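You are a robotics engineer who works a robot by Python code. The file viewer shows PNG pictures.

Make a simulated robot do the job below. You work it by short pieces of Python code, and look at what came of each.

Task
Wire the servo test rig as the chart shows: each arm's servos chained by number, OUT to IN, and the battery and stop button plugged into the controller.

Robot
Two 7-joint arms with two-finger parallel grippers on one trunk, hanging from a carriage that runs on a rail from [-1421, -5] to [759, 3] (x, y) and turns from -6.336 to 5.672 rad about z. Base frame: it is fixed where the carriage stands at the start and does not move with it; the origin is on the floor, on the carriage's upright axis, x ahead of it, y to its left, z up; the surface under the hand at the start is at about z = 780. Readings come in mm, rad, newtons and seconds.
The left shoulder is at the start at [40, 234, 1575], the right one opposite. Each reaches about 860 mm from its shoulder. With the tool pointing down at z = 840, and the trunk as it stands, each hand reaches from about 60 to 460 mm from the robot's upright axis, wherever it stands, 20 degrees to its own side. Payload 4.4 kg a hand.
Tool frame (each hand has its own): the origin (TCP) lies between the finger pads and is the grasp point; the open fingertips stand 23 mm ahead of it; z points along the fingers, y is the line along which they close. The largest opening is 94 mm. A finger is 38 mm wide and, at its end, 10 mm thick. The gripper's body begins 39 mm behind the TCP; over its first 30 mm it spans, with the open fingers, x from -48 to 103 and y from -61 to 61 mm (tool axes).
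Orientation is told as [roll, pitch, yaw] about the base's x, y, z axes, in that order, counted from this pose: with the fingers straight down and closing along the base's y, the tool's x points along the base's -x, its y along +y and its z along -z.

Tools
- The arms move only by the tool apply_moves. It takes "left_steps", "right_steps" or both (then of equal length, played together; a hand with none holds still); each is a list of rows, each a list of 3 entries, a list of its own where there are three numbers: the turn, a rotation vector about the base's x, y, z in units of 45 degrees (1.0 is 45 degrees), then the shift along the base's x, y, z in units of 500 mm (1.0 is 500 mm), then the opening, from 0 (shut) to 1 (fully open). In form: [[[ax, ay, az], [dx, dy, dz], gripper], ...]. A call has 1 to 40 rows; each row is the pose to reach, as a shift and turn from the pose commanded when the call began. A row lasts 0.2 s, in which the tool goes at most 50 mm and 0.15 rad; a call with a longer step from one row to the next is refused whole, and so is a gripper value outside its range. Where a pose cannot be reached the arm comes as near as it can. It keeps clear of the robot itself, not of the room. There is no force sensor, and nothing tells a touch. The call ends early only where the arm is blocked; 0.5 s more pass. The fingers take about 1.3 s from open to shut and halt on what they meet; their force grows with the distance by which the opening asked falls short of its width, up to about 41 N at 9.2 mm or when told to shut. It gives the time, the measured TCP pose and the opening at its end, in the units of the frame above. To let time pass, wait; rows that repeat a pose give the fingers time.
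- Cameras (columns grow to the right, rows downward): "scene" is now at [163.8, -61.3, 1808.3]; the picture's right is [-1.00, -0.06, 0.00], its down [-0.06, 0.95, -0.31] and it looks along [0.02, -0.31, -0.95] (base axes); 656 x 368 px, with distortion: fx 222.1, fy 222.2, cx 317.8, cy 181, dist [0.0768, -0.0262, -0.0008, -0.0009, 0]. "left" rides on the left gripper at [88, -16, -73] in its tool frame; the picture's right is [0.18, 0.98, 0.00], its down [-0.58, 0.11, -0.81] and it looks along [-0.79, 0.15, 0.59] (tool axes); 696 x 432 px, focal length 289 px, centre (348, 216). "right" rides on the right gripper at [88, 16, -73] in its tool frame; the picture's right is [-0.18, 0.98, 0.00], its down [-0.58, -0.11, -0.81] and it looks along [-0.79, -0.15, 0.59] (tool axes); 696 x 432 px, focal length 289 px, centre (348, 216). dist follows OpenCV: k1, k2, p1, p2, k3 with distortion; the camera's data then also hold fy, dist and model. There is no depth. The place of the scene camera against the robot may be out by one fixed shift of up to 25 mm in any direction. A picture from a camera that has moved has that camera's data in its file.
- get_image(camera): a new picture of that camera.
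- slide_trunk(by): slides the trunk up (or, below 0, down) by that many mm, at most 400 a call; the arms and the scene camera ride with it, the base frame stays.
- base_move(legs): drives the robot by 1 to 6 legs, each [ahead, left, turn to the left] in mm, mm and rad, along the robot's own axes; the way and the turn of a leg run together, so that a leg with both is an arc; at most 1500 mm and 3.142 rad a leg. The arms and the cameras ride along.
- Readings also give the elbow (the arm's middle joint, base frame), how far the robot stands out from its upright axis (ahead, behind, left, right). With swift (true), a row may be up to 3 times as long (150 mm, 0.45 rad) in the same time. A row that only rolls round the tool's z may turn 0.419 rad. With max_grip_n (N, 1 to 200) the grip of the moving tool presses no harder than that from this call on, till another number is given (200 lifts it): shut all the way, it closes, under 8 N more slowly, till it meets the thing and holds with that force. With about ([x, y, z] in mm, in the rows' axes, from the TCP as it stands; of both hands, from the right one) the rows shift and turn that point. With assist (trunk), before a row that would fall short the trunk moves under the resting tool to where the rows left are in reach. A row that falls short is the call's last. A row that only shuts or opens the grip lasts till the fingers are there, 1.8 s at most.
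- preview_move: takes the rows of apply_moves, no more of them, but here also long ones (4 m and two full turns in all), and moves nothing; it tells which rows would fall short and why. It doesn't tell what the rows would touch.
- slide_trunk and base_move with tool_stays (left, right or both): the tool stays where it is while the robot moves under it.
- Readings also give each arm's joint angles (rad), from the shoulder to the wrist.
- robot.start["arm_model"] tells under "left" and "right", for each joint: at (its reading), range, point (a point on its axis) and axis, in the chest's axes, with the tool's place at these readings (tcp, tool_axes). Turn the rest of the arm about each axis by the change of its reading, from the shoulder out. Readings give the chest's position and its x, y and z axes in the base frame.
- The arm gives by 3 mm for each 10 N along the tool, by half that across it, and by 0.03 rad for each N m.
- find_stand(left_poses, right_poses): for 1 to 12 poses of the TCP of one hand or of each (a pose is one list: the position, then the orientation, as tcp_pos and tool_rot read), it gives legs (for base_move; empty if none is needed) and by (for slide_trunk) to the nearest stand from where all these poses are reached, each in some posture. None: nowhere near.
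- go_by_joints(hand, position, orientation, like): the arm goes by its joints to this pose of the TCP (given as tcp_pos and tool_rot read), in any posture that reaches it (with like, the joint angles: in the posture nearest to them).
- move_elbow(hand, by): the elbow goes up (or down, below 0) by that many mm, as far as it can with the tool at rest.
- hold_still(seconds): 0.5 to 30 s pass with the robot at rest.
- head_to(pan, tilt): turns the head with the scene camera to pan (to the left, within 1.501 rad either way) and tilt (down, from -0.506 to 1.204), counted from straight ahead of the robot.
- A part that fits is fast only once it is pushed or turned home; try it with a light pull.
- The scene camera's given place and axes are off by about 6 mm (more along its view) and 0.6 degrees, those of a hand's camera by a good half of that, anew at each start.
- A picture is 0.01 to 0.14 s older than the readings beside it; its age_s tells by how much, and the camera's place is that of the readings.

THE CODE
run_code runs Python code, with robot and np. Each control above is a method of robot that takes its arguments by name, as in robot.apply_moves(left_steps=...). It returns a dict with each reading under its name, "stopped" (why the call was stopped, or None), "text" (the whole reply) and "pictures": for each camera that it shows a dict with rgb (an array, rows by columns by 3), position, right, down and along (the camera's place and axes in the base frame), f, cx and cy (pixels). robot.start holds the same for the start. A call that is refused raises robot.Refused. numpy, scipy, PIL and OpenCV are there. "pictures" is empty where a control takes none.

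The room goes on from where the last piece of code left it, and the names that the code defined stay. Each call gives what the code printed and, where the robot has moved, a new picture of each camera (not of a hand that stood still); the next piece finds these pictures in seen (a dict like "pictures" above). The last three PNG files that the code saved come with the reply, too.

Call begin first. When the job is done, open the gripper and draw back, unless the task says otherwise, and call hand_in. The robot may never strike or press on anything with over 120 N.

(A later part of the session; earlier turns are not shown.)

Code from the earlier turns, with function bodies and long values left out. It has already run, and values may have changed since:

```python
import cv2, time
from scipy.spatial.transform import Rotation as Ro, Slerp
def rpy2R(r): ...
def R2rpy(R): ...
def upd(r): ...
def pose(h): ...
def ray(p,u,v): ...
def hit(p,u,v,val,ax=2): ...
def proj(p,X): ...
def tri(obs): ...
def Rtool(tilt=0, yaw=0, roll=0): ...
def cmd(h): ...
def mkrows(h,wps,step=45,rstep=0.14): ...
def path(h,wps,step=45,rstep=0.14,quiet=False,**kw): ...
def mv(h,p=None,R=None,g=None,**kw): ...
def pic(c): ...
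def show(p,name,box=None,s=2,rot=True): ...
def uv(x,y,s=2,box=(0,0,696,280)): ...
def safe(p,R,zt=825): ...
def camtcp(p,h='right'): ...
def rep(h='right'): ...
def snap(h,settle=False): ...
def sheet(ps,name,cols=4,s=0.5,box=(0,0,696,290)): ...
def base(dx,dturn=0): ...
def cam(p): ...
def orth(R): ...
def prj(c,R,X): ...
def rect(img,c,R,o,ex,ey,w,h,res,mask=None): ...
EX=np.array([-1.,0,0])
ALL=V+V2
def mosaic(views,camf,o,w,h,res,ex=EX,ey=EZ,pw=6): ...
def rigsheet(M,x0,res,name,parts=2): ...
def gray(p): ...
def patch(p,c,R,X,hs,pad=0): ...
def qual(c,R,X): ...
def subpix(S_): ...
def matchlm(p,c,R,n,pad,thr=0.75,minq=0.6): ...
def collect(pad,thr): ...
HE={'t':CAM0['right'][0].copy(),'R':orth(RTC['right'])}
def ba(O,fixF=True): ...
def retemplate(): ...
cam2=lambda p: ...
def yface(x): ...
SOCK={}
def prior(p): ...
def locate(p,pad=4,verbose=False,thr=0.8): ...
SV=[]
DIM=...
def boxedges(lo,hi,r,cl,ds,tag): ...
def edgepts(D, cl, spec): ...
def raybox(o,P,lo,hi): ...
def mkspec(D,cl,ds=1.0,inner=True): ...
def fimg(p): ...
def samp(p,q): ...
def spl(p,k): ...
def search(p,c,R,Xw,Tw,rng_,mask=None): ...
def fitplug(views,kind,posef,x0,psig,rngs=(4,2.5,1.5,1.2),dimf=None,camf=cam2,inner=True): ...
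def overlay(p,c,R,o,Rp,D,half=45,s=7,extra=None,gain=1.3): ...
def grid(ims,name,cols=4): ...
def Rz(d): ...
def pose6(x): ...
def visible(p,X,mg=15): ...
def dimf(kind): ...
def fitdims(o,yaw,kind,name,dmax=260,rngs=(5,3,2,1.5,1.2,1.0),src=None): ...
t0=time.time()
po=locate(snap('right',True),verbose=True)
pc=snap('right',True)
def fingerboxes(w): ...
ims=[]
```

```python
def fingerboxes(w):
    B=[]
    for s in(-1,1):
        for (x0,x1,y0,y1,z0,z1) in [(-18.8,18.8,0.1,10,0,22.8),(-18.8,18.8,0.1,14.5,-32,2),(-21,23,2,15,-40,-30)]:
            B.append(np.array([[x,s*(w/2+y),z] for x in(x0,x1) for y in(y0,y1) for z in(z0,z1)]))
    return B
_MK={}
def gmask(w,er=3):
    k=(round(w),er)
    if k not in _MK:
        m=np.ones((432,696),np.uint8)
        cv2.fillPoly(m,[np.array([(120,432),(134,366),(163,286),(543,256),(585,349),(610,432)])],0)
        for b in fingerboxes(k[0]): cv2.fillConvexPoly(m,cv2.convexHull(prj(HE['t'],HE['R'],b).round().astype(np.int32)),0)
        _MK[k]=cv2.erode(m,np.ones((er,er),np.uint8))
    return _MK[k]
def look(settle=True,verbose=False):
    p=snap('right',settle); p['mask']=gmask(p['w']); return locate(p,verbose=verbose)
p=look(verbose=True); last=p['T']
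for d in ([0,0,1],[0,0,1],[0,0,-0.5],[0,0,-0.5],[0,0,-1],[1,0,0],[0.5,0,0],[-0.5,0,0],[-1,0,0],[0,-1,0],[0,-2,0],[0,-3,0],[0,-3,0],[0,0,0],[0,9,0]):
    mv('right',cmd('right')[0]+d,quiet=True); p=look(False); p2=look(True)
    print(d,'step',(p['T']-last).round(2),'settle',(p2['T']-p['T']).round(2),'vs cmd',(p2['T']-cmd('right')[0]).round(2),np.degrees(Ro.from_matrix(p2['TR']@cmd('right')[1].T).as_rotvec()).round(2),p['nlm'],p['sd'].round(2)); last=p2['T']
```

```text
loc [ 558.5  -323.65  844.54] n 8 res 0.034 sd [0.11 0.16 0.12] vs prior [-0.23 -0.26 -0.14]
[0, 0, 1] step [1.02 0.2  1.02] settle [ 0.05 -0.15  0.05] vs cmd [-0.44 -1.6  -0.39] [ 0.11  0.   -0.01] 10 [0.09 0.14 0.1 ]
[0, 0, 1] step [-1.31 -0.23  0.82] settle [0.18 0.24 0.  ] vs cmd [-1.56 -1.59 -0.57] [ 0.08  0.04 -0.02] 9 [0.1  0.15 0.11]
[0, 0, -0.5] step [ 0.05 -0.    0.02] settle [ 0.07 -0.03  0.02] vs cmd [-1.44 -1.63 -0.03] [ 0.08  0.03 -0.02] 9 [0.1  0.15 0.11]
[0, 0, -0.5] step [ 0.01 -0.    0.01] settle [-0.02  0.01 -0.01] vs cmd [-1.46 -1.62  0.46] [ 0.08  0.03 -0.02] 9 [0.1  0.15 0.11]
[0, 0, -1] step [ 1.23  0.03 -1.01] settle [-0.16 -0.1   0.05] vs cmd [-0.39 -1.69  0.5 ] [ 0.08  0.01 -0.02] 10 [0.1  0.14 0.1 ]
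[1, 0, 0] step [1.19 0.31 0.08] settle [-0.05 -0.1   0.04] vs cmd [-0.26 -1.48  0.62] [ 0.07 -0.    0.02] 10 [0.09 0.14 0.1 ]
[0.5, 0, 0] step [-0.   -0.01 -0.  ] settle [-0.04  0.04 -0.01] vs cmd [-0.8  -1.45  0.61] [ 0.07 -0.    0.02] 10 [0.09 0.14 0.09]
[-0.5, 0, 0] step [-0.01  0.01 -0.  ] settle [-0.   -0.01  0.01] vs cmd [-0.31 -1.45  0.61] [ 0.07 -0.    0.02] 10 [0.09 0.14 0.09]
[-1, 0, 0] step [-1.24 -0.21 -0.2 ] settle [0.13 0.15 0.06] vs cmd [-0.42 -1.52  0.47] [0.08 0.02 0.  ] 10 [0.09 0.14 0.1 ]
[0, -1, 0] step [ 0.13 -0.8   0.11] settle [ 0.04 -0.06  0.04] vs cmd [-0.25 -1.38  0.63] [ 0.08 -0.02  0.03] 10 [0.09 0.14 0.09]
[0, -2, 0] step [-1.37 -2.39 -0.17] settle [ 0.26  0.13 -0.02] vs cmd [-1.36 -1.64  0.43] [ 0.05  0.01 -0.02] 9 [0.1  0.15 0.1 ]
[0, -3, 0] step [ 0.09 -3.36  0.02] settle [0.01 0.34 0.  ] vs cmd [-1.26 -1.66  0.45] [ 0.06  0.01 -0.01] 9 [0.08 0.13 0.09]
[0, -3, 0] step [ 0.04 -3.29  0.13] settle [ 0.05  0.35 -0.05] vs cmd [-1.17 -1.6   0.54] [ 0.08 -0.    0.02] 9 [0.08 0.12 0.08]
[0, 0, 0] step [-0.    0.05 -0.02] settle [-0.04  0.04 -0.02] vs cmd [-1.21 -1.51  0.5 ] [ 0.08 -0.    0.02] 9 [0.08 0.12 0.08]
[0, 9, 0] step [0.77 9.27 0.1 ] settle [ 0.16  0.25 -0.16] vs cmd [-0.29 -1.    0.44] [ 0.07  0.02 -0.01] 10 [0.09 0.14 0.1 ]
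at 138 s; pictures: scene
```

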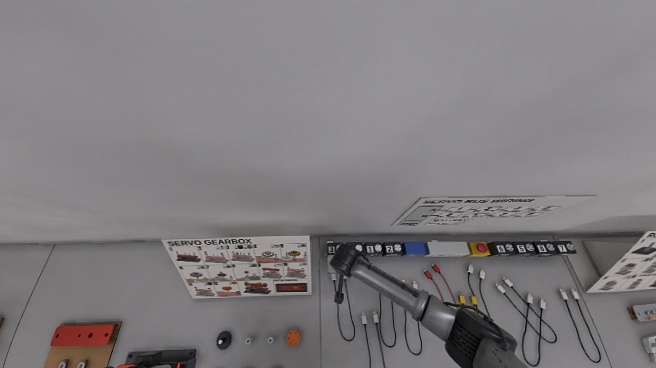

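```python
ZP=787.15
def coarse(p,kind,x,y,yaw,span=8,yspan=15,z=ZP):
    g=fimg(p); gx=cv2.Sobel(g,cv2.CV_32F,1,0,ksize=3)/8;gy=cv2.Sobel(g,cv2.CV_32F,0,1,ksize=3)/8
    gx=cv2.GaussianBlur(gx,(0,0),0.8);gy=cv2.GaussianBlur(gy,(0,0),0.8); m=p['mask']; best=(-1,)
    c,R=p['c'],p['R']; D=DIM[kind]; dd=np.arange(-span,span+.1,0.7); off=np.array([[a,b,0] for a in dd for b in dd])
    for ya in np.arange(yaw-yspan,yaw+yspan+.1,2.5):
        o=np.array([x,y,z]);Rp=Rz(ya);cl=Rp.T@(c-o);spec,vis,tag,inn=mkspec(D,cl,1.5);Pn,Tn,_=edgepts(D,cl,spec);Xw=o+Pn[vis]@Rp.T
        t=prj(c,R,Xw+0.1*Tn[vis]@Rp.T)-prj(c,R,Xw);t/=np.linalg.norm(t,axis=1,keepdims=True)
        q=prj(c,R,Xw[None]+off[:,None]).round().astype(int); u=q[...,0].clip(0,695);v=q[...,1].clip(0,431)
        s=np.linalg.norm(gx[v,u]*(-t[:,1])[None,:,None]+gy[v,u]*t[:,0][None,:,None],axis=-1)
        s=(np.minimum(s,20)*m[v,u]).mean(1); k=s.argmax()
        if s[k]>best[0]: best=(s[k],*(o+off[k]),ya)
    return best
def findplug(p,kind,x,y,yaw,span=8,yspan=15,zs=0.3,ts=1.0):
    b=coarse(p,kind,x,y,yaw,span,yspan)
    r=fitplug([p],kind,pose6,[*b[1:],0,0],[3,3,zs,5,ts,ts],rngs=(2.5,1.5,1.2))
    print('  plug',r['x'].round(2),'n',r['n'],'med',round(r['med'],2),'inl',round(r['inl'],2),'score',round(b[0],1))
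    return r
GAP=22.0
def above(x,y,yaw,z): return np.array([x,y,z])+Rz(yaw)@[0,GAP,0]
mv('right',[555,-300,875])
mv('right',above(543,-315,0,875),Rtool(0,0),27/94)
p=look(verbose=True)
r=findplug(p,'w',543,-315,0); r2=findplug(p,'w',583,-308,0)
rb=findplug(p,'w',543,-315,0,zs=5); rb=findplug(p,'w',583,-308,0,zs=5)
for q in (po,):
    q['mask']=gmask(q['w'])
    for a in [(543,-315,0),(583,-308,0),(411,-295,0),(371,-292,0)]: findplug(q,'w',*a,zs=5)
grid([overlay(p,p['c'],p['R'],*a['pose'],DIM['w'],half=45,s=6) for a in (r,r2)],'a.png')
```

```text
right t 138.3 at [ 553.7 -300.8  874.1] err [-1.3 -0.8 -0.9] rerr [ 0.1  0.1 -0.1] w 15.9
right t 139.1 at [ 541.8 -292.8  874.3] err [-1.2  0.2 -0.7] rerr [ 0.1  0.1 -0.1] w 27.0
  loc [ 541.27 -294.41  875.08] n 14 res 0.031 sd [0.06 0.14 0.11] vs prior [-0.59 -0.35 -0.07]
  plug [ 543.36 -310.1   787.14    6.33    0.      0.49] n 158 med 0.1 inl 0.93 score 17.8
  plug [ 583.16 -305.8   787.1     6.35   -0.31   -0.8 ] n 157 med 0.17 inl 0.81 score 18.3
  plug [ 543.36 -310.13  787.1     6.34   -0.02    0.47] n 158 med 0.1 inl 0.93 score 17.8
  plug [ 583.21 -306.04  786.7     6.24   -0.46   -0.64] n 155 med 0.17 inl 0.81 score 18.3
  plug [ 543.34 -310.18  787.26    6.25   -0.3     0.19] n 154 med 0.12 inl 0.83 score 16.6
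  plug [ 583.09 -305.76  787.19    6.31   -0.3    -0.11] n 122 med 0.11 inl 0.98 score 17.5
  plug [ 411.12 -293.53  787.26   -5.07    0.02    0.04] n 149 med 0.13 inl 0.84 score 15.0
  plug [ 370.89 -290.12  786.94   -3.66   -0.54   -0.17] n 159 med 0.17 inl 0.89 score 14.9
at 140 s; pictures: scene, right, a.png
```

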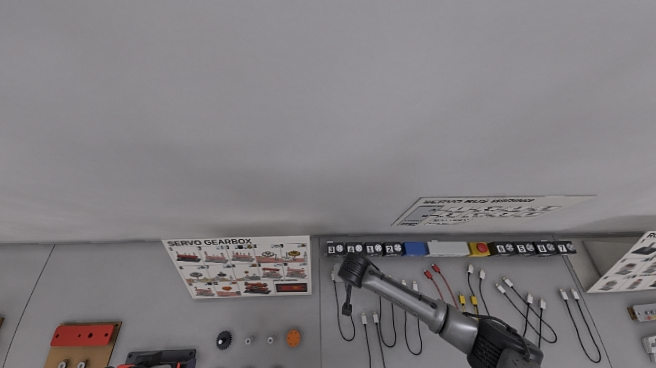

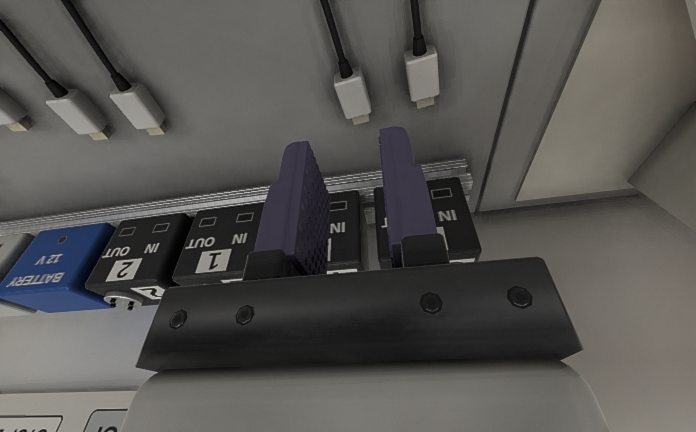

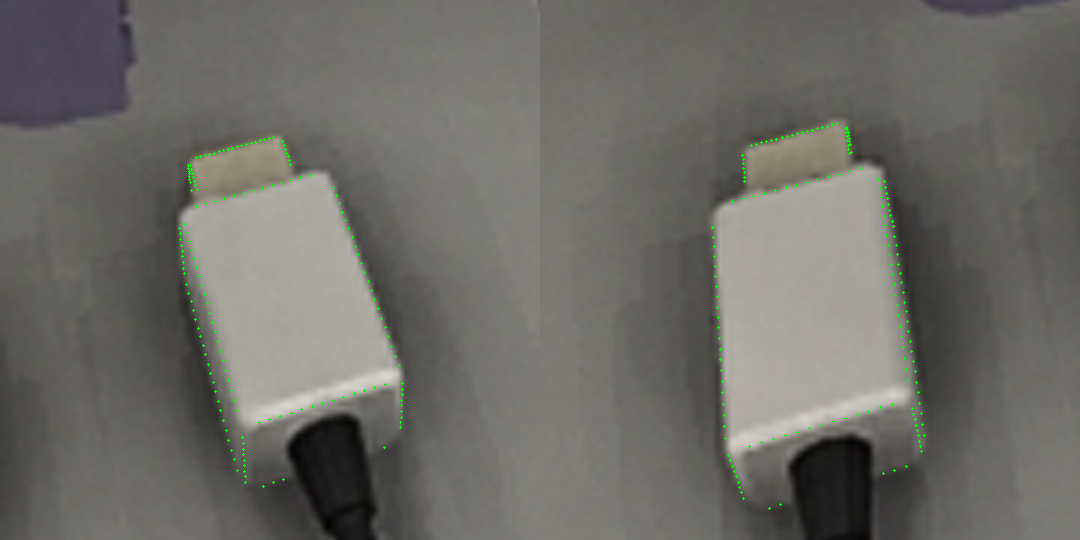

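```python
OFF={'p':np.zeros(3),'R':np.eye(3)}
def setoff(p):
    OFF['p']=p['T']-p['cp']; OFF['R']=p['TR']@p['cR'].T
def goA(T,R=None,g=None,step=45,**kw):
    Rc=None if R is None else OFF['R'].T@R
    return path('right',[(np.array(T)-OFF['p'],Rc,g,step)],quiet=True,**kw)
def inhand(p,r):
    o,Rp=r['pose']; return p['TR'].T@(o-p['T']), p['TR'].T@Rp
RB=Rtool(0)
def hand6(x): # plug pose in the tool frame, from values in a frame that is the base's when the tool is upright
    o,Rp=pose6(x); return RB.T@o,RB.T@Rp
def to6(o,Rp):
    e=Ro.from_matrix(RB@Rp).as_euler('xyz',degrees=True); return np.r_[RB@o,e[2],e[0],e[1]]
camT=lambda p:(HE['t'],HE['R'])
def fithand(p,kind,x0,sig=(2,2,2,3,3,3),rngs=(2.5,1.5,1.2),verbose=True):
    r=fitplug([p],kind,hand6,x0,sig,rngs=rngs,camf=camT)
    if verbose: print('  hand',r['x'].round(2),'n',r['n'],'med',round(r['med'],2),'inl',round(r['inl'],2),'sd',r['sd'].round(2))
    return r
def ovh(p,r,half=50,s=6,extra=None): return overlay(p,HE['t'],HE['R'],*r['pose'],r['D'],half=half,s=s,extra=extra)
setoff(p); x,y,_,yaw=r['x'][:4]
goA(above(x,y,yaw,818),Rtool(0,yaw))
p1=look(verbose=True); r1=findplug(p1,'w',x,y,yaw,span=3,yspan=2.5,zs=0.5)
h1=to6(*inhand(p1,r1)); print(h1)
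grid([overlay(p1,p1['c'],p1['R'],*r1['pose'],DIM['w'],half=60,s=6)],'a.png')
```

```text
loc [ 540.93 -287.32  815.91] n 1 res -1 sd [0.5 0.5 0.5] vs prior [-0.  0.  0.]
  plug [ 543.95 -309.09  787.31    6.37    0.32    0.09] n 139 med 0.18 inl 0.69 score 9.9
[  0.631 -21.998 -28.568   0.083   0.26    0.066]
at 141 s; pictures: scene, right, a.png
```

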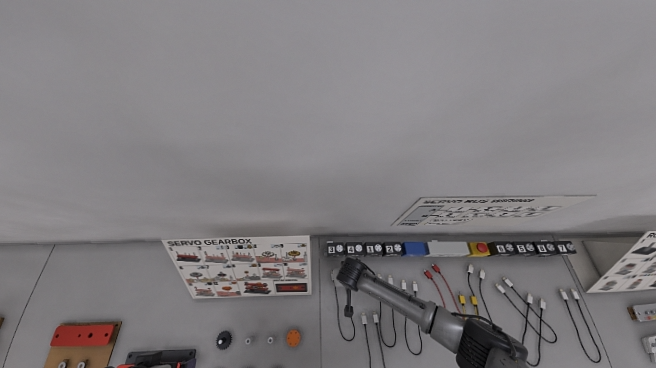

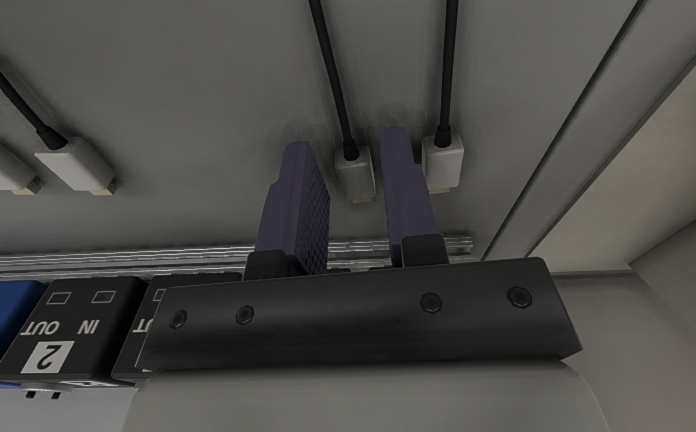

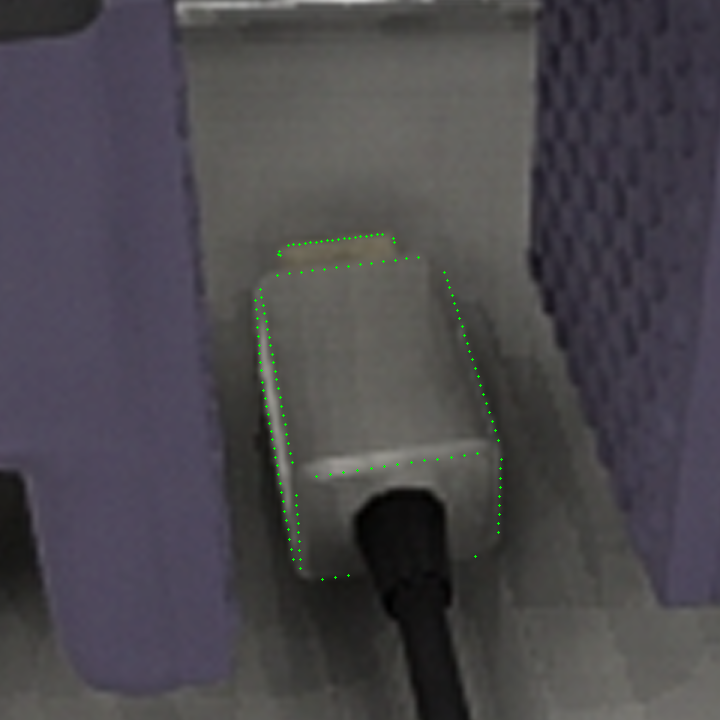

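```python
HT=np.array([0,-GAP,-18.6])
d=Rz(yaw)@(h1[:3]-HT); print(d)
path('right',[(cmd('right')[0]+d,None,None,10)])
p2=look(); a=fithand(p2,'w',[*HT,0,0,0],(2,2,1,3,0.5,0.5))
mv('right',None,None,0)
p3=look(); b=fithand(p3,'w',a['x'],(2,2,1,3,0.5,0.5))
path('right',[(cmd('right')[0]+[0,0,36],None,None,12)])
p4=look(verbose=True); c=fithand(p4,'w',b['x'])
grid([ovh(p2,a,40,5.5),ovh(p3,b,40,5.5),ovh(p4,c,40,5.5)],'a.png')
print(p4['w'])
```

```text
[ 0.627  0.072 -9.968]
right t 141.5 at [ 539.6 -287.9  806.3] err [-3.7 -1.2 -1.6] rerr [ 0.1  0.  -0. ] w 27.0
  hand [  0.55 -21.   -19.    -0.5    0.     0.09] n 100 med 0.17 inl 0.81 sd [0.11 0.84 0.65 0.5  0.37 0.47]
right t 143.0 at [ 539.2 -288.   806.6] err [-4.1 -1.3 -1.3] rerr [ 0.1  0.1 -0. ] w 14.9
  hand [  0.94 -21.25 -18.98  -0.21   0.03   0.1 ] n 24 med 0.31 inl 0.75 sd [0.63 1.01 0.78 2.72 0.45 0.5 ]
right t 144.5 at [ 543.2 -286.8  844.1] err [-0.1 -0.1  0.2] rerr [ 0.1  0.  -0. ] w 14.9
  loc [ 541.63 -288.06  844.43] n 6 res 0.038 sd [0.09 0.17 0.13] vs prior [-0.75 -0.04  0.38]
  hand [  0.7  -21.82 -19.04  -0.79  -0.5   -0.84] n 27 med 0.2 inl 0.85 sd [0.42 1.23 0.93 2.53 0.81 2.29]
14.9
at 145 s; pictures: scene, right, a.png
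```

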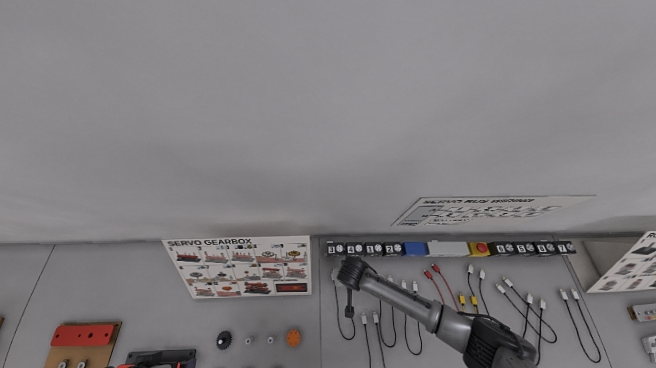

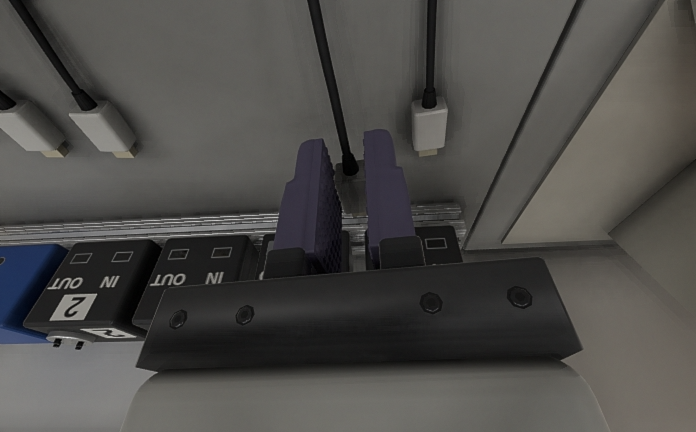

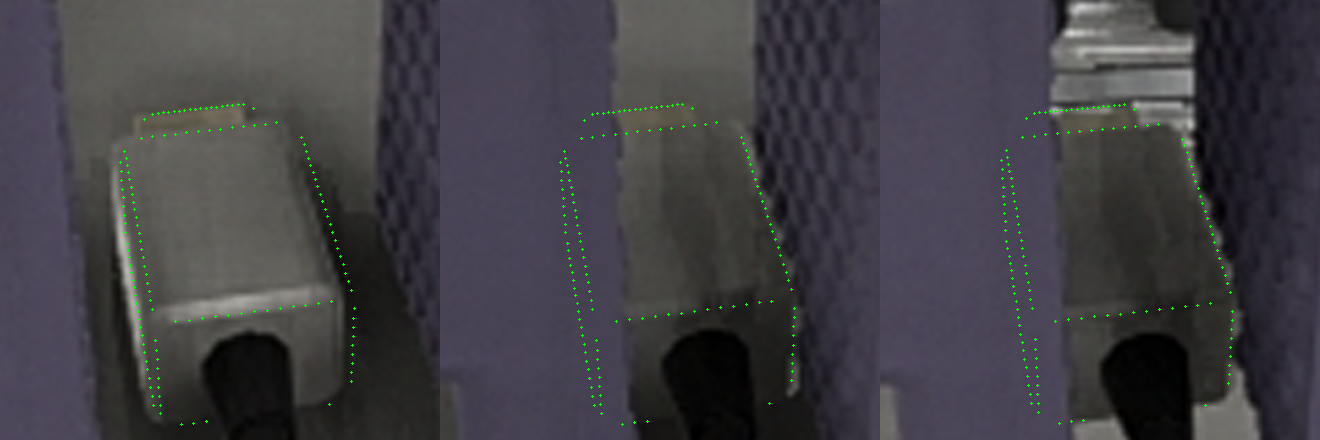

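```python
YAWF=np.degrees(np.arctan(yface(1)-yface(0))); print(YAWF)
RS=Rz(YAWF)
def tcp_for(sock,dist,hx,R=None):
    R=Rtool(0,YAWF) if R is None else R
    o,_=hand6(hx); return SOCK[sock]+RS@[0,dist,0]-R@o
hx=np.array([0.7,-21.8,-19,0,0,0])
setoff(p4)
goA(tcp_for('4in',25,hx),Rtool(0,YAWF),step=15)
p5=look(verbose=True)
def enh(p,box=(315,135,385,235),s=9,lo=5,hi=110):
    im=p['rgb'][box[1]:box[3],box[0]:box[2]].astype(np.float32); im=np.clip((im-lo)/(hi-lo),0,1)**0.8*255
    return cv2.resize(im,None,fx=s,fy=s,interpolation=cv2.INTER_CUBIC).clip(0,255).astype(np.uint8)[::-1,::-1]
grid([enh(p3),enh(p5)],'a.png')
```

```text
0.21812144958875734
  loc [ 520.35 -312.41  840.07] n 8 res 0.025 sd [0.04 0.04 0.05] vs prior [0.24 0.61 0.32]
at 147 s; pictures: scene, right, a.png
```

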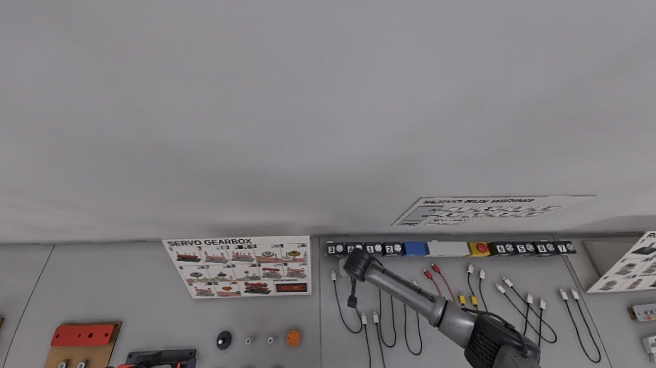

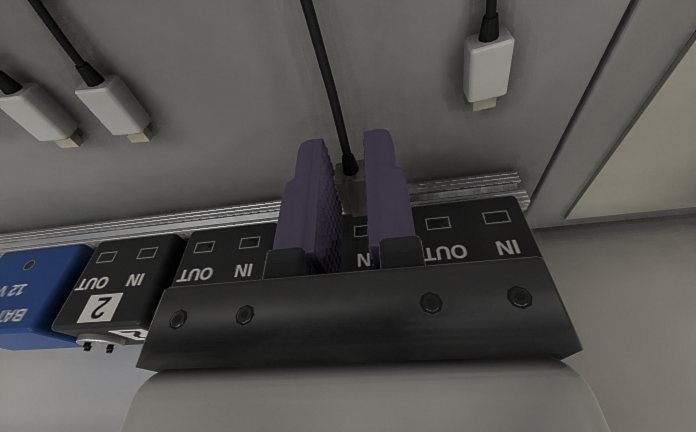

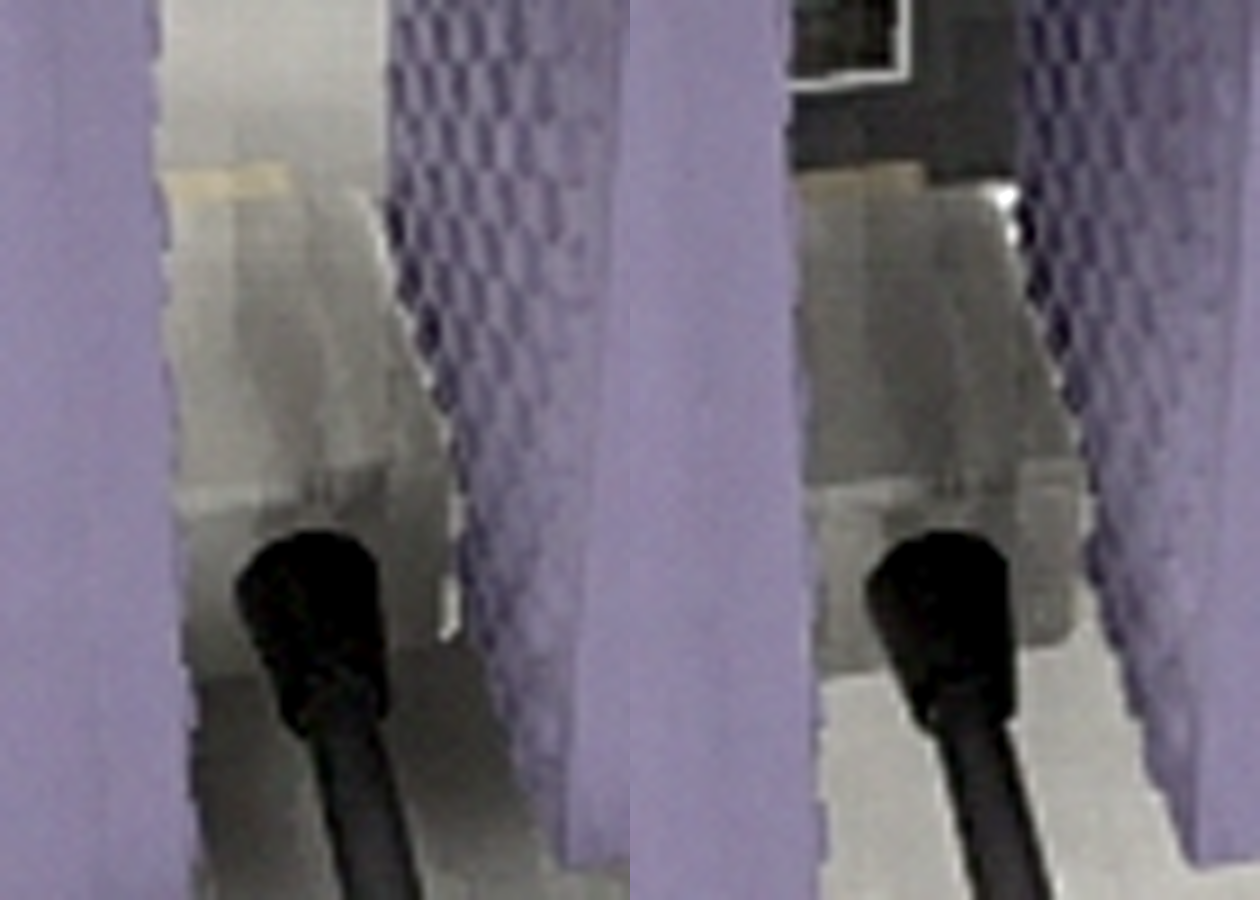

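```python
_edgepts0=edgepts;_mkspec0=mkspec
for k in DIM: DIM[k]['rb']=3.4
def edgepts(D,cl,spec):
    s0=[s for s in spec if s[0][0]!='boot']; Pn,Tn,Nn=_edgepts0(D,cl,s0)
    for e,ts in spec:
        if e[0]=='boot':
            n=np.stack([np.sin(ts),0*ts,np.cos(ts)],1)
            Pn=np.vstack([Pn,n*D['rb']+[0,D['L'],0]]);Tn=np.vstack([Tn,np.stack([n[:,2],0*ts,-n[:,0]],1)]);Nn=np.vstack([Nn,n])
    return Pn,Tn,Nn
def mkspec(D,cl,ds=1.0,inner=True):
    spec,vis,tag,inn=_mkspec0(D,cl,ds,inner)
    if cl[1]>D['L']+30:
        ts=np.arctan2(cl[0],cl[2])+np.linspace(-1.3,1.3,15); spec=spec+[(('boot',0,0,0,0,0,False),ts)]
        vis=np.r_[vis,np.ones(15,bool)];tag=np.r_[tag,['boot']*15];inn=np.r_[inn,np.zeros(15,bool)]
    return spec,vis,tag,inn
def dimf2(x):
    D=dict(DIM['w']); D.update(W=x[6],L=x[7],H=x[8],w=x[9],l=x[10],h=x[11],r=x[12],rb=x[13]); return D
for o,yaw_ in [([64.74,-328.48,787.2],-28.3),([29.51,-309.53,787.2],-28.2),([-41.82,-284.29,787.2],30.5),([543.36,-310.1,787.15],6.3)]:
    o=np.array(o); vs=[q for q in ALL+[po,p] if visible(q,o+Rz(yaw_)@[0,10,0],10) and np.linalg.norm(q['c']-o)<220]
    D=DIM['w']; rr=fitplug(vs,'w',pose6,[*o,yaw_,0,0,16,24.1,12.1,10.2,7.6,4.6,1.4,3.4],[1,1,1,2,.1,.1]+[1]*8,rngs=(1.5,1.2,1),dimf=dimf2,inner=False); print(len(vs),rr['x'].round(2))
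def nearmask(w):
    m=np.ones((432,696),np.uint8)
    cv2.fillPoly(m,[np.array([(120,432),(134,366),(163,286),(543,256),(585,349),(610,432)])],0)
    for b in fingerboxes(w)[3:]: cv2.fillConvexPoly(m,cv2.convexHull(prj(HE['t'],HE['R'],b).round().astype(np.int32)),0)
    return cv2.erode(m,np.ones((3,3),np.uint8))
def fithand(p,kind,x0,sig=(1,2,2,0.2,0.15,0.2),rngs=(2.5,1.5,1.2),verbose=True,inner=False):
    q=dict(p); q['mask']=nearmask(p['w'])
    r=fitplug([q],kind,hand6,x0,sig,rngs=rngs,camf=camT,inner=inner)
    if verbose: print('  hand',r['x'].round(2),'n',r['n'],'med',round(r['med'],2),'inl',round(r['inl'],2),'sd',r['sd'].round(2))
    return r
x0=[0.7,-21.8,-19,0,0,0]
fs=[fithand(q,'w',x0) for q in (p3,p4,p5)]
f2=fithand(p2,'w',[1.3,-21.8,-19,0,0,0],(1,2,2,1,.15,.2))
f1=fithand(p1,'w',[*h1[:3],0,0,0],(1,2,2,1,.15,.2))
grid([ovh(q,f,36,6,) for q,f in zip((p1,p2,p3,p4,p5),[f1,f2]+fs)],'a.png',3)
```

```text
4 [  64.7  -328.69  787.18  -28.11   -0.     -0.     15.89   24.24   12.08   10.28    7.31    4.67    1.34    3.51]
9 [  29.43 -309.69  787.18  -28.17   -0.01   -0.     15.97   24.11   12.49   10.27    7.43    4.64    1.6     3.51]
9 [ -41.76 -284.31  787.14   30.73    0.01    0.     15.74   24.05   12.17   10.12    7.55    4.63    1.26    3.44]
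4 [ 543.38 -310.07  787.41    6.25    0.     -0.     15.91   24.1    12.02   10.03    7.37    4.76    1.25    3.57]
  hand [  0.19 -22.32 -19.51   0.01   0.01   0.  ] n 63 med 0.2 inl 0.79 sd [0.2  0.75 0.7  0.19 0.15 0.2 ]
  hand [  0.24 -22.07 -19.27   0.02   0.    -0.01] n 67 med 0.17 inl 0.85 sd [0.16 0.59 0.5  0.18 0.14 0.2 ]
  hand [  0.09 -22.93 -20.15   0.03   0.04   0.  ] n 65 med 0.18 inl 0.82 sd [0.17 0.62 0.53 0.19 0.14 0.2 ]
  hand [  1.38 -22.   -19.58   0.09   0.08  -0.01] n 110 med 0.17 inl 0.95 sd [0.07 0.38 0.32 0.26 0.14 0.19]
  hand [  0.61 -22.4  -28.78   0.17   0.08  -0.01] n 112 med 0.17 inl 0.91 sd [0.08 0.4  0.38 0.28 0.14 0.19]
at 147 s; pictures: a.png
```

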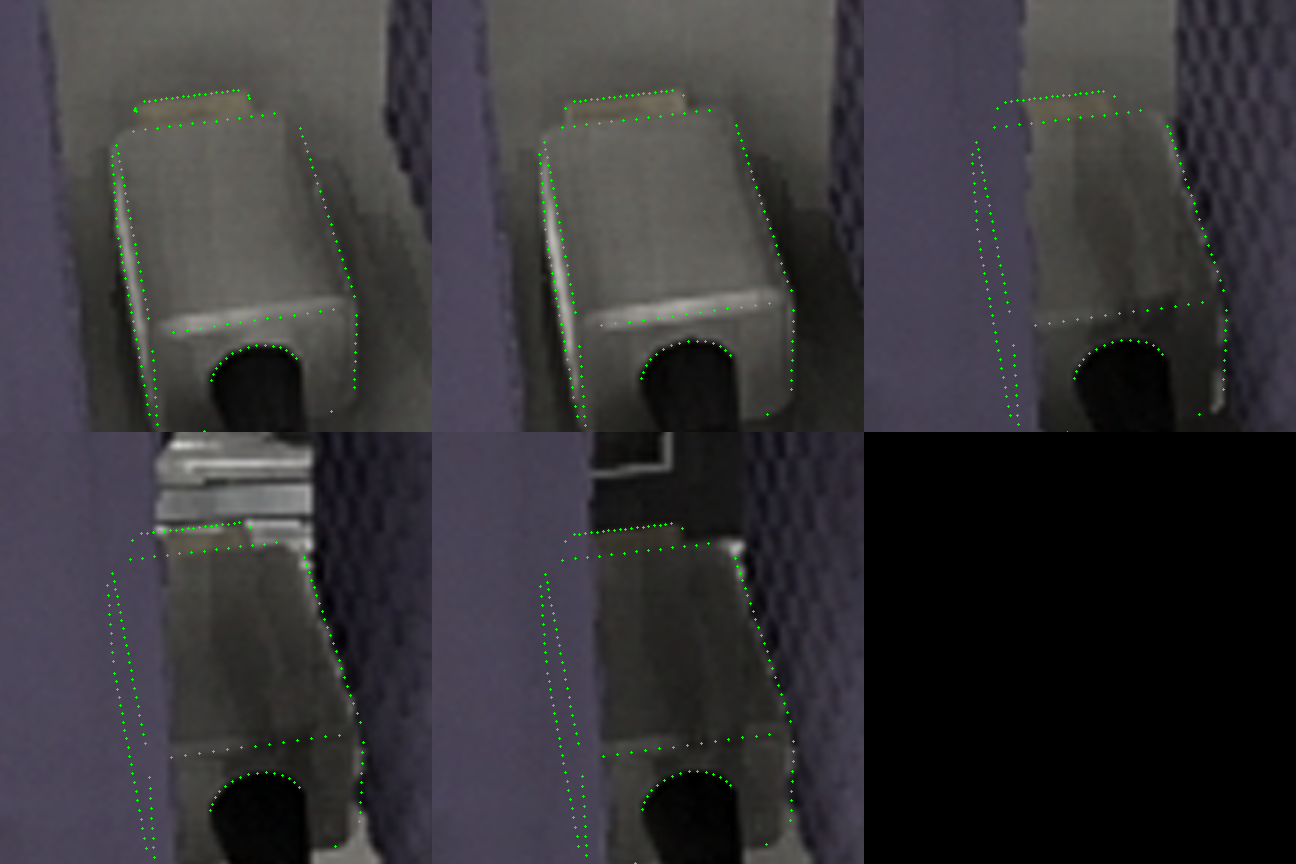

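```python
for k in DIM: DIM[k]['rb']=3.5
DIM['w'].update(W=15.9,l=7.5,w=10.15)
print(p2['T'],p3['T'],p2['nlm'])
hx=np.array([0.2,-22.1,-19.35,0,0,0])
def perr(p,sock,hx,kind='w'):
    o,Rp=hand6(hx); ow=p['T']+p['TR']@o; Rw=p['TR']@Rp
    tip=RS.T@(ow+Rw@[0,-DIM[kind]['l'],0]-SOCK[sock]); fr=RS.T@(ow-SOCK[sock])
    ang=np.degrees(Ro.from_matrix(RS.T@Rw).as_rotvec())
    return np.array([tip[0],fr[1],tip[2]]),ang
def stepto(p,sock,hx,dist,kind='w',gain=1.0,rot=False,step=45):
    e,ang=perr(p,sock,hx,kind); d=RS@np.array([-e[0]*gain,dist-e[1],-e[2]*gain]); R=None
    if rot: R=Ro.from_rotvec(-np.radians(ang)).as_matrix()@cmd('right')[1]
    path('right',[(cmd('right')[0]+d,R,None,step)],quiet=True)
    p=look(); e,ang=perr(p,sock,hx,kind)
    print('  cmd',d.round(2),'-> err',e.round(2),'ang',ang.round(2),'n',p['nlm'],'sd',p['sd'].round(2),'res',round(p['res'],3))
    return p
p=p5; print(perr(p,'4in',hx))
for dist in (21,18,15,12.5,10): p=stepto(p,'4in',hx,dist)
f=fithand(p,'w',hx)
grid([enh(p)],'a.png')
```

```text
[ 538.988 -288.739  807.075] [ 538.933 -288.789  807.075] 0
(array([ 0.698, 24.104, -0.235]), array([-0.216,  0.   ,  0.251]))
  cmd [-0.69 -3.11  0.23] -> err [ 0.6  20.61 -0.44] ang [-0.19 -0.02  0.26] n 10 sd [0.03 0.04 0.04] res 0.035
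  cmd [-0.59 -2.61  0.44] -> err [ 0.61 17.61  0.51] ang [-0.21 -0.02  0.26] n 12 sd [0.02 0.03 0.03] res 0.024
  cmd [-0.6  -2.61 -0.51] -> err [ 0.63 15.59 -0.51] ang [-0.22 -0.02  0.26] n 11 sd [0.03 0.03 0.03] res 0.028
  cmd [-0.62 -3.1   0.51] -> err [-0.34 13.6  -0.56] ang [-0.22 -0.02  0.26] n 11 sd [0.03 0.03 0.03] res 0.032
  cmd [ 0.36 -3.6   0.56] -> err [-0.37  9.09  0.68] ang [-0.24 -0.01  0.26] n 12 sd [0.03 0.03 0.03] res 0.025
  hand [  0.11 -22.35 -19.68  -0.03   0.02  -0.  ] n 65 med 0.17 inl 0.89 sd [0.15 0.58 0.49 0.18 0.14 0.2 ]
at 152 s; pictures: scene, right, a.png
```

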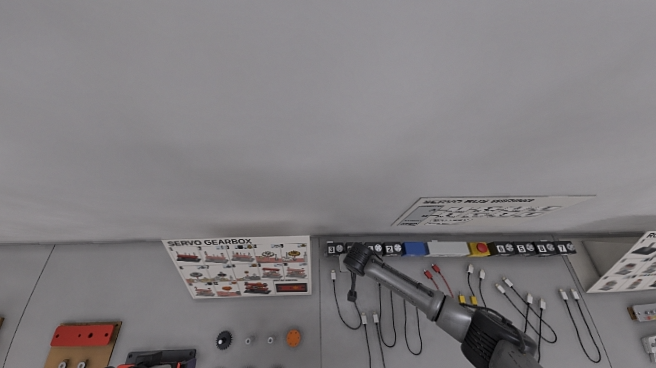

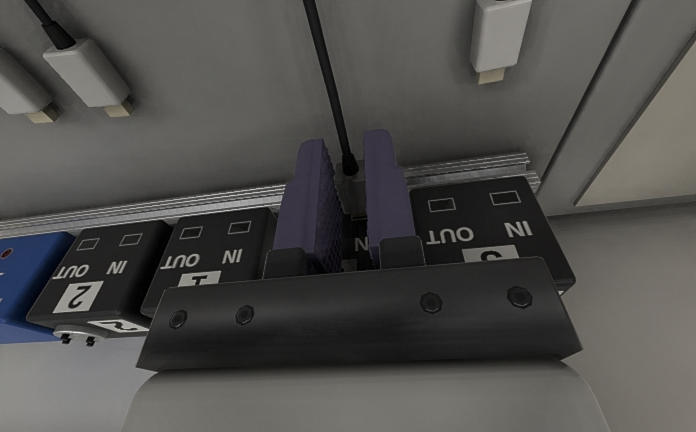

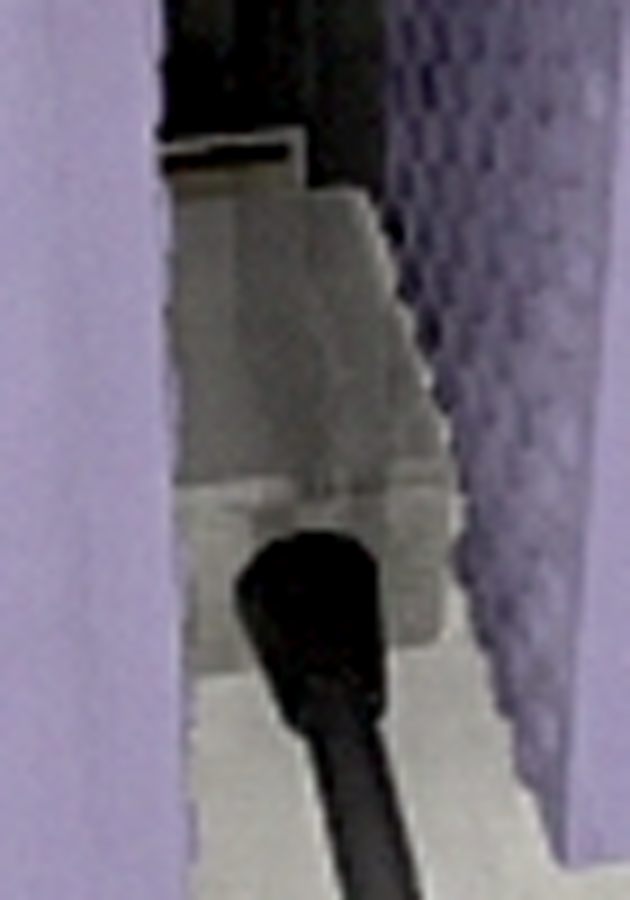

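```python
hx=np.array([0.15,-22.35,-19.6,0,0,0])
def push(d,sock,hx,kind='w',step=45):
    path('right',[(cmd('right')[0]+RS@np.array(d,float),None,None,step)],quiet=True)
    p=look(); e,ang=perr(p,sock,hx,kind)
    print('  push',np.round(d,2),'-> err',e.round(2),'ang',ang.round(2),'n',p['nlm'],'res',round(p['res'],3),'w',p['w'])
    return p
print(perr(p,'4in',hx))
pa=push([0.1,-3,-0.2],'4in',hx); fithand(pa,'w',hx)
pb=push([0,-2.5,0],'4in',hx); fithand(pb,'w',hx)
grid([enh(pa),enh(pb)],'a.png')
```

```text
(array([-0.423,  8.84 ,  0.428]), array([-0.238, -0.014,  0.26 ]))
  push [ 0.1 -3.  -0.2] -> err [-0.48  6.8   0.46] ang [-0.14 -0.02  0.28] n 13 res 0.041 w 14.9
  hand [  0.24 -21.85 -19.15  -0.01  -0.01   0.  ] n 67 med 0.17 inl 0.75 sd [0.17 0.64 0.58 0.17 0.15 0.2 ]
  push [ 0.  -2.5  0. ] -> err [-0.47  6.49  0.48] ang [-0.02 -0.01  0.28] n 13 res 0.033 w 14.9
  hand [  0.34 -21.44 -18.73   0.    -0.03   0.01] n 65 med 0.16 inl 0.88 sd [0.16 0.59 0.52 0.17 0.14 0.2 ]
at 154 s; pictures: scene, a.png
```

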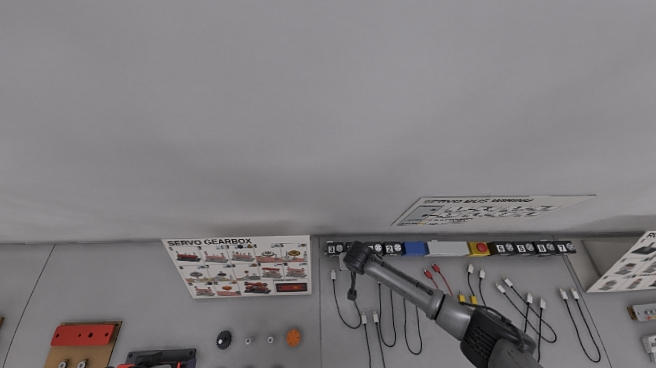

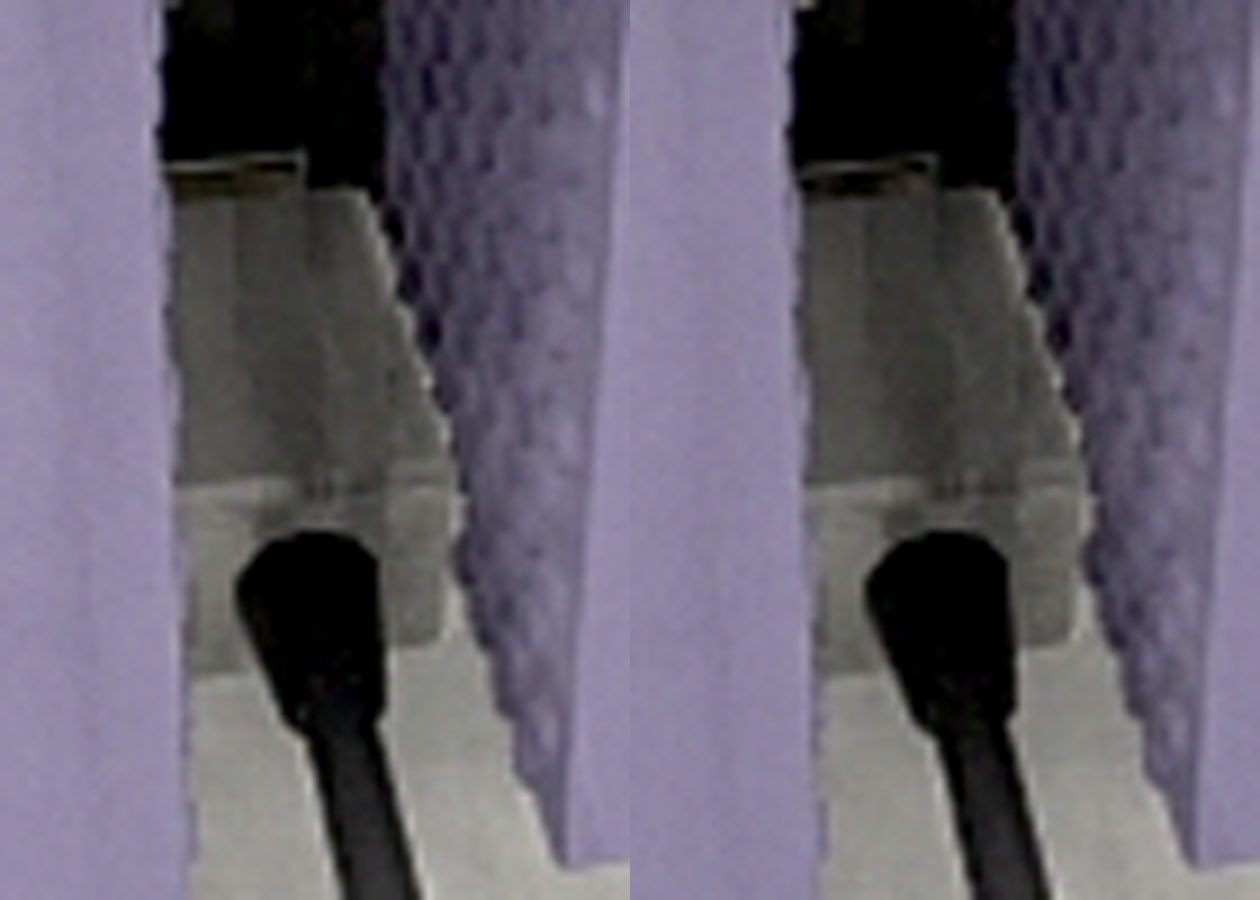

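```python
pa=push([0,2.5,0],'4in',hx)
pa=push([0.4,0,-0.8],'4in',hx)
pb=push([0,-2.5,0],'4in',hx); fithand(pb,'w',hx)
grid([enh(pa,hi=80),enh(pb,hi=80)],'a.png')
```

```text
push [0.  2.5 0. ] -> err [-0.46  6.49  0.5 ] ang [-0.15 -0.01  0.26] n 13 res 0.031 w 14.9
  push [ 0.4  0.  -0.8] -> err [-0.46  6.49  0.47] ang [-0.35 -0.02  0.24] n 13 res 0.032 w 14.9
  push [ 0.  -2.5  0. ] -> err [-0.45  6.48  0.44] ang [-0.21 -0.01  0.25] n 13 res 0.032 w 14.9
  hand [  0.31 -21.53 -18.83   0.    -0.03   0.  ] n 65 med 0.16 inl 0.82 sd [0.16 0.6  0.54 0.17 0.15 0.2 ]
at 156 s; pictures: scene, a.png
```

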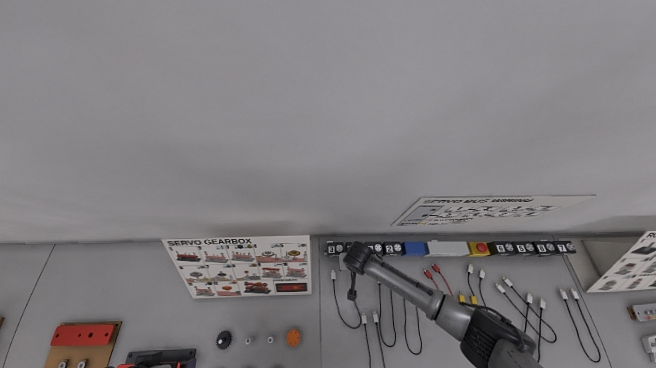

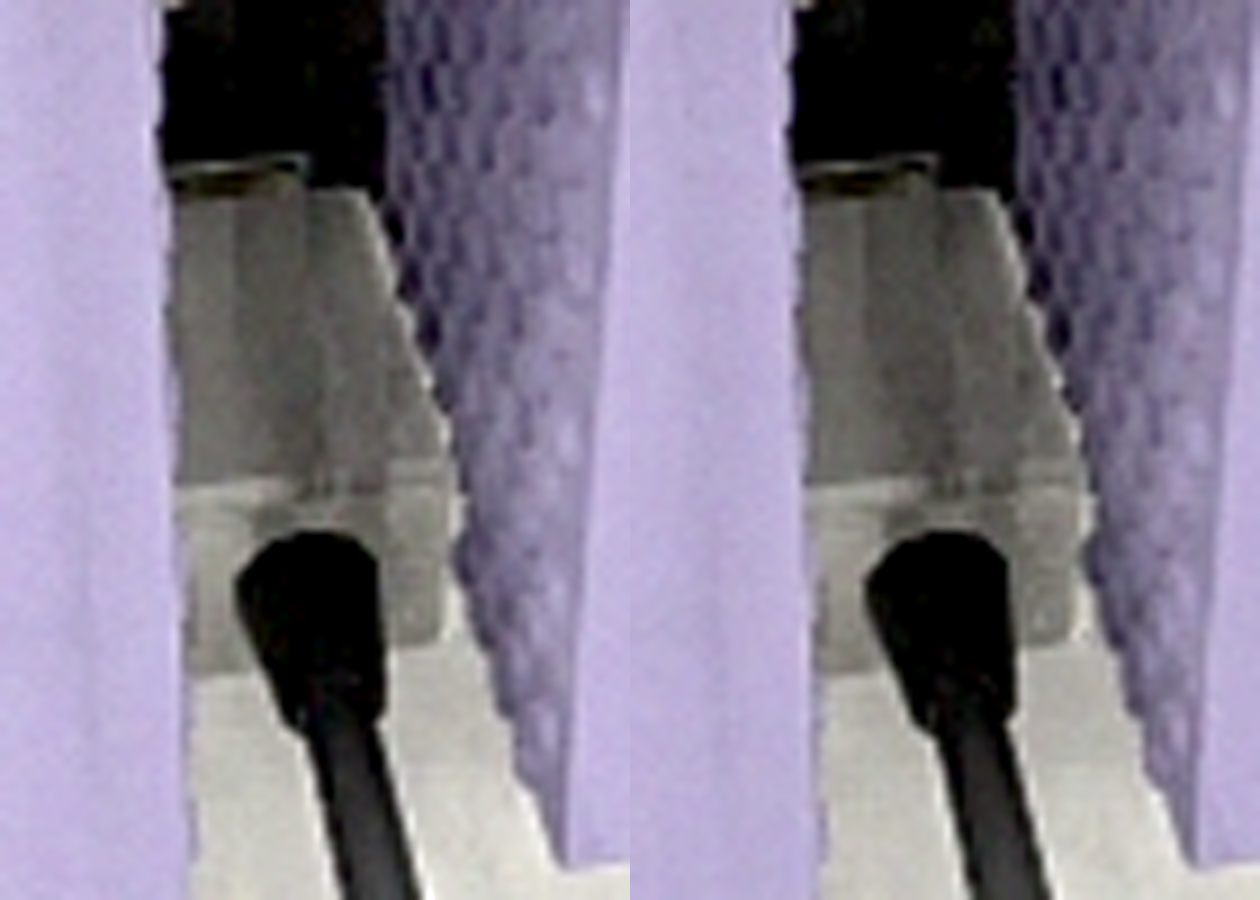

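```python
print(pb['T']-pb['cp'], p['T']-p['cp'])
pa=push([0.6,1,-0.8],'4in',hx)
pb=push([0.4,0,-0.6],'4in',hx); fithand(pb,'w',hx)
print(pb['T']-pb['cp'])
grid([enh(pa,hi=80),enh(pb,hi=80)],'a.png')
```

```text
[-0.009  1.313  1.178] [ 0.525 -1.812  0.152]
  push [ 0.6  1.  -0.8] -> err [-0.3   6.32  0.41] ang [-0.35  0.09  0.16] n 12 res 0.039 w 14.9
  push [ 0.4  0.  -0.6] -> err [-0.2   6.16  0.4 ] ang [-0.36  0.08  0.18] n 12 res 0.034 w 14.9
  hand [  0.3  -21.57 -18.85  -0.02  -0.03   0.  ] n 67 med 0.14 inl 0.88 sd [0.15 0.55 0.47 0.18 0.14 0.2 ]
[-0.687  0.042  2.463]
at 158 s; pictures: scene, a.png
```

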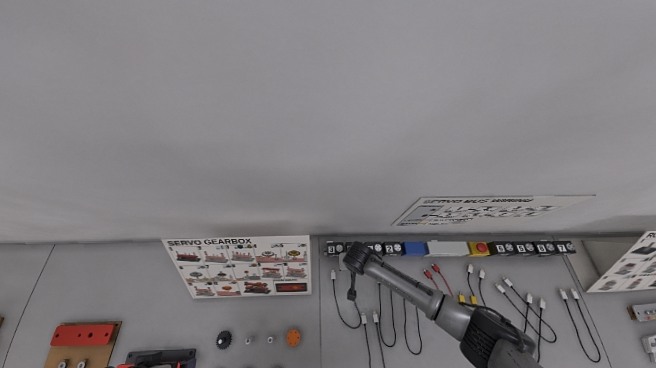

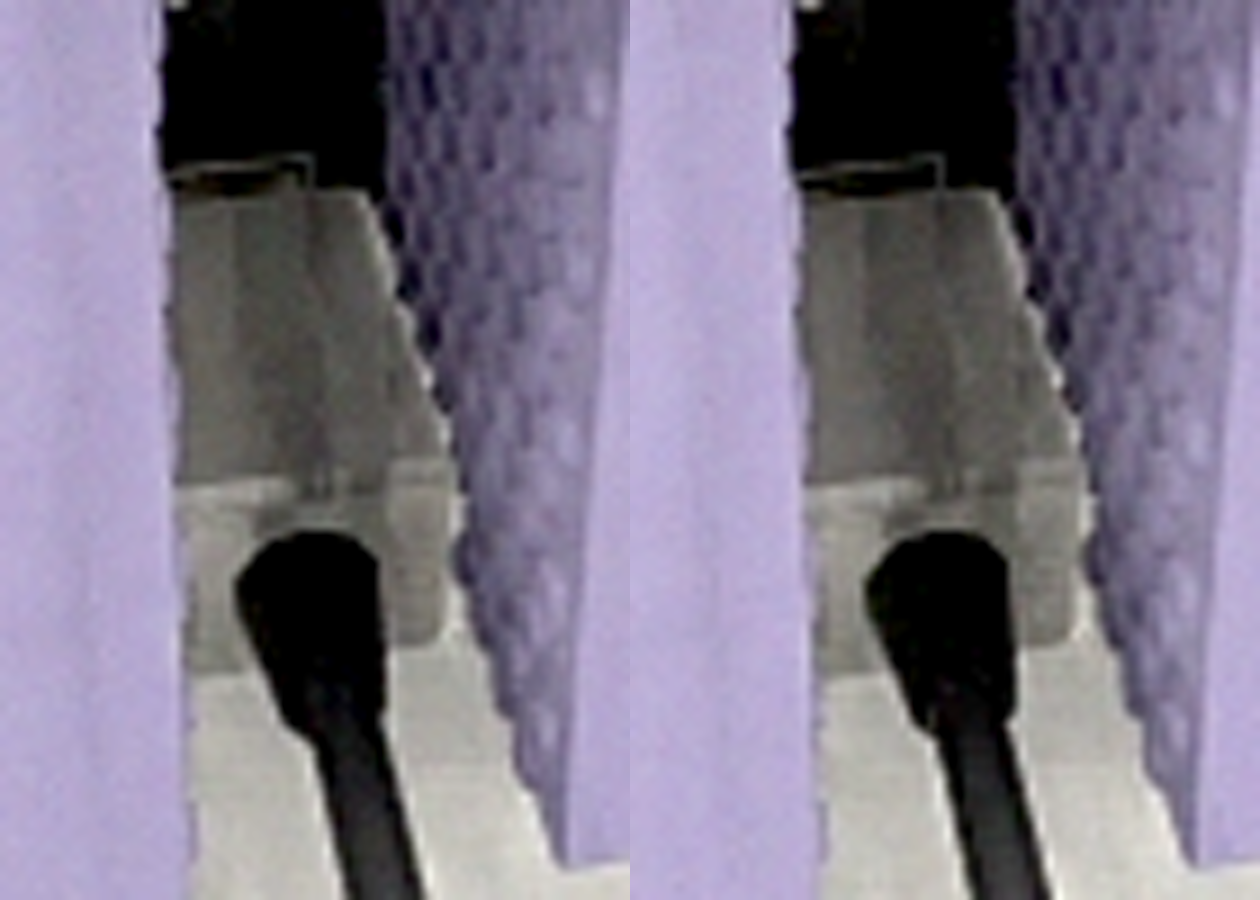

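```python
pa=push([0,-1,1.3],'4in',hx)
pb=push([0,-2,0],'4in',hx); fithand(pb,'w',hx)
print(pb['T']-pb['cp'])
grid([enh(pa,hi=80),enh(pb,hi=80)],'a.png')
```

```text
push [ 0.  -1.   1.3] -> err [-0.17  6.09  0.43] ang [-0.23  0.1   0.18] n 12 res 0.03 w 14.9
  push [ 0 -2  0] -> err [-0.04  5.71  0.45] ang [0.07 0.1  0.2 ] n 12 res 0.039 w 14.9
  hand [  0.15 -22.14 -19.45  -0.04   0.01   0.  ] n 66 med 0.15 inl 0.89 sd [0.16 0.58 0.51 0.18 0.14 0.2 ]
[-0.541  2.45   1.432]
at 160 s; pictures: scene, a.png
```

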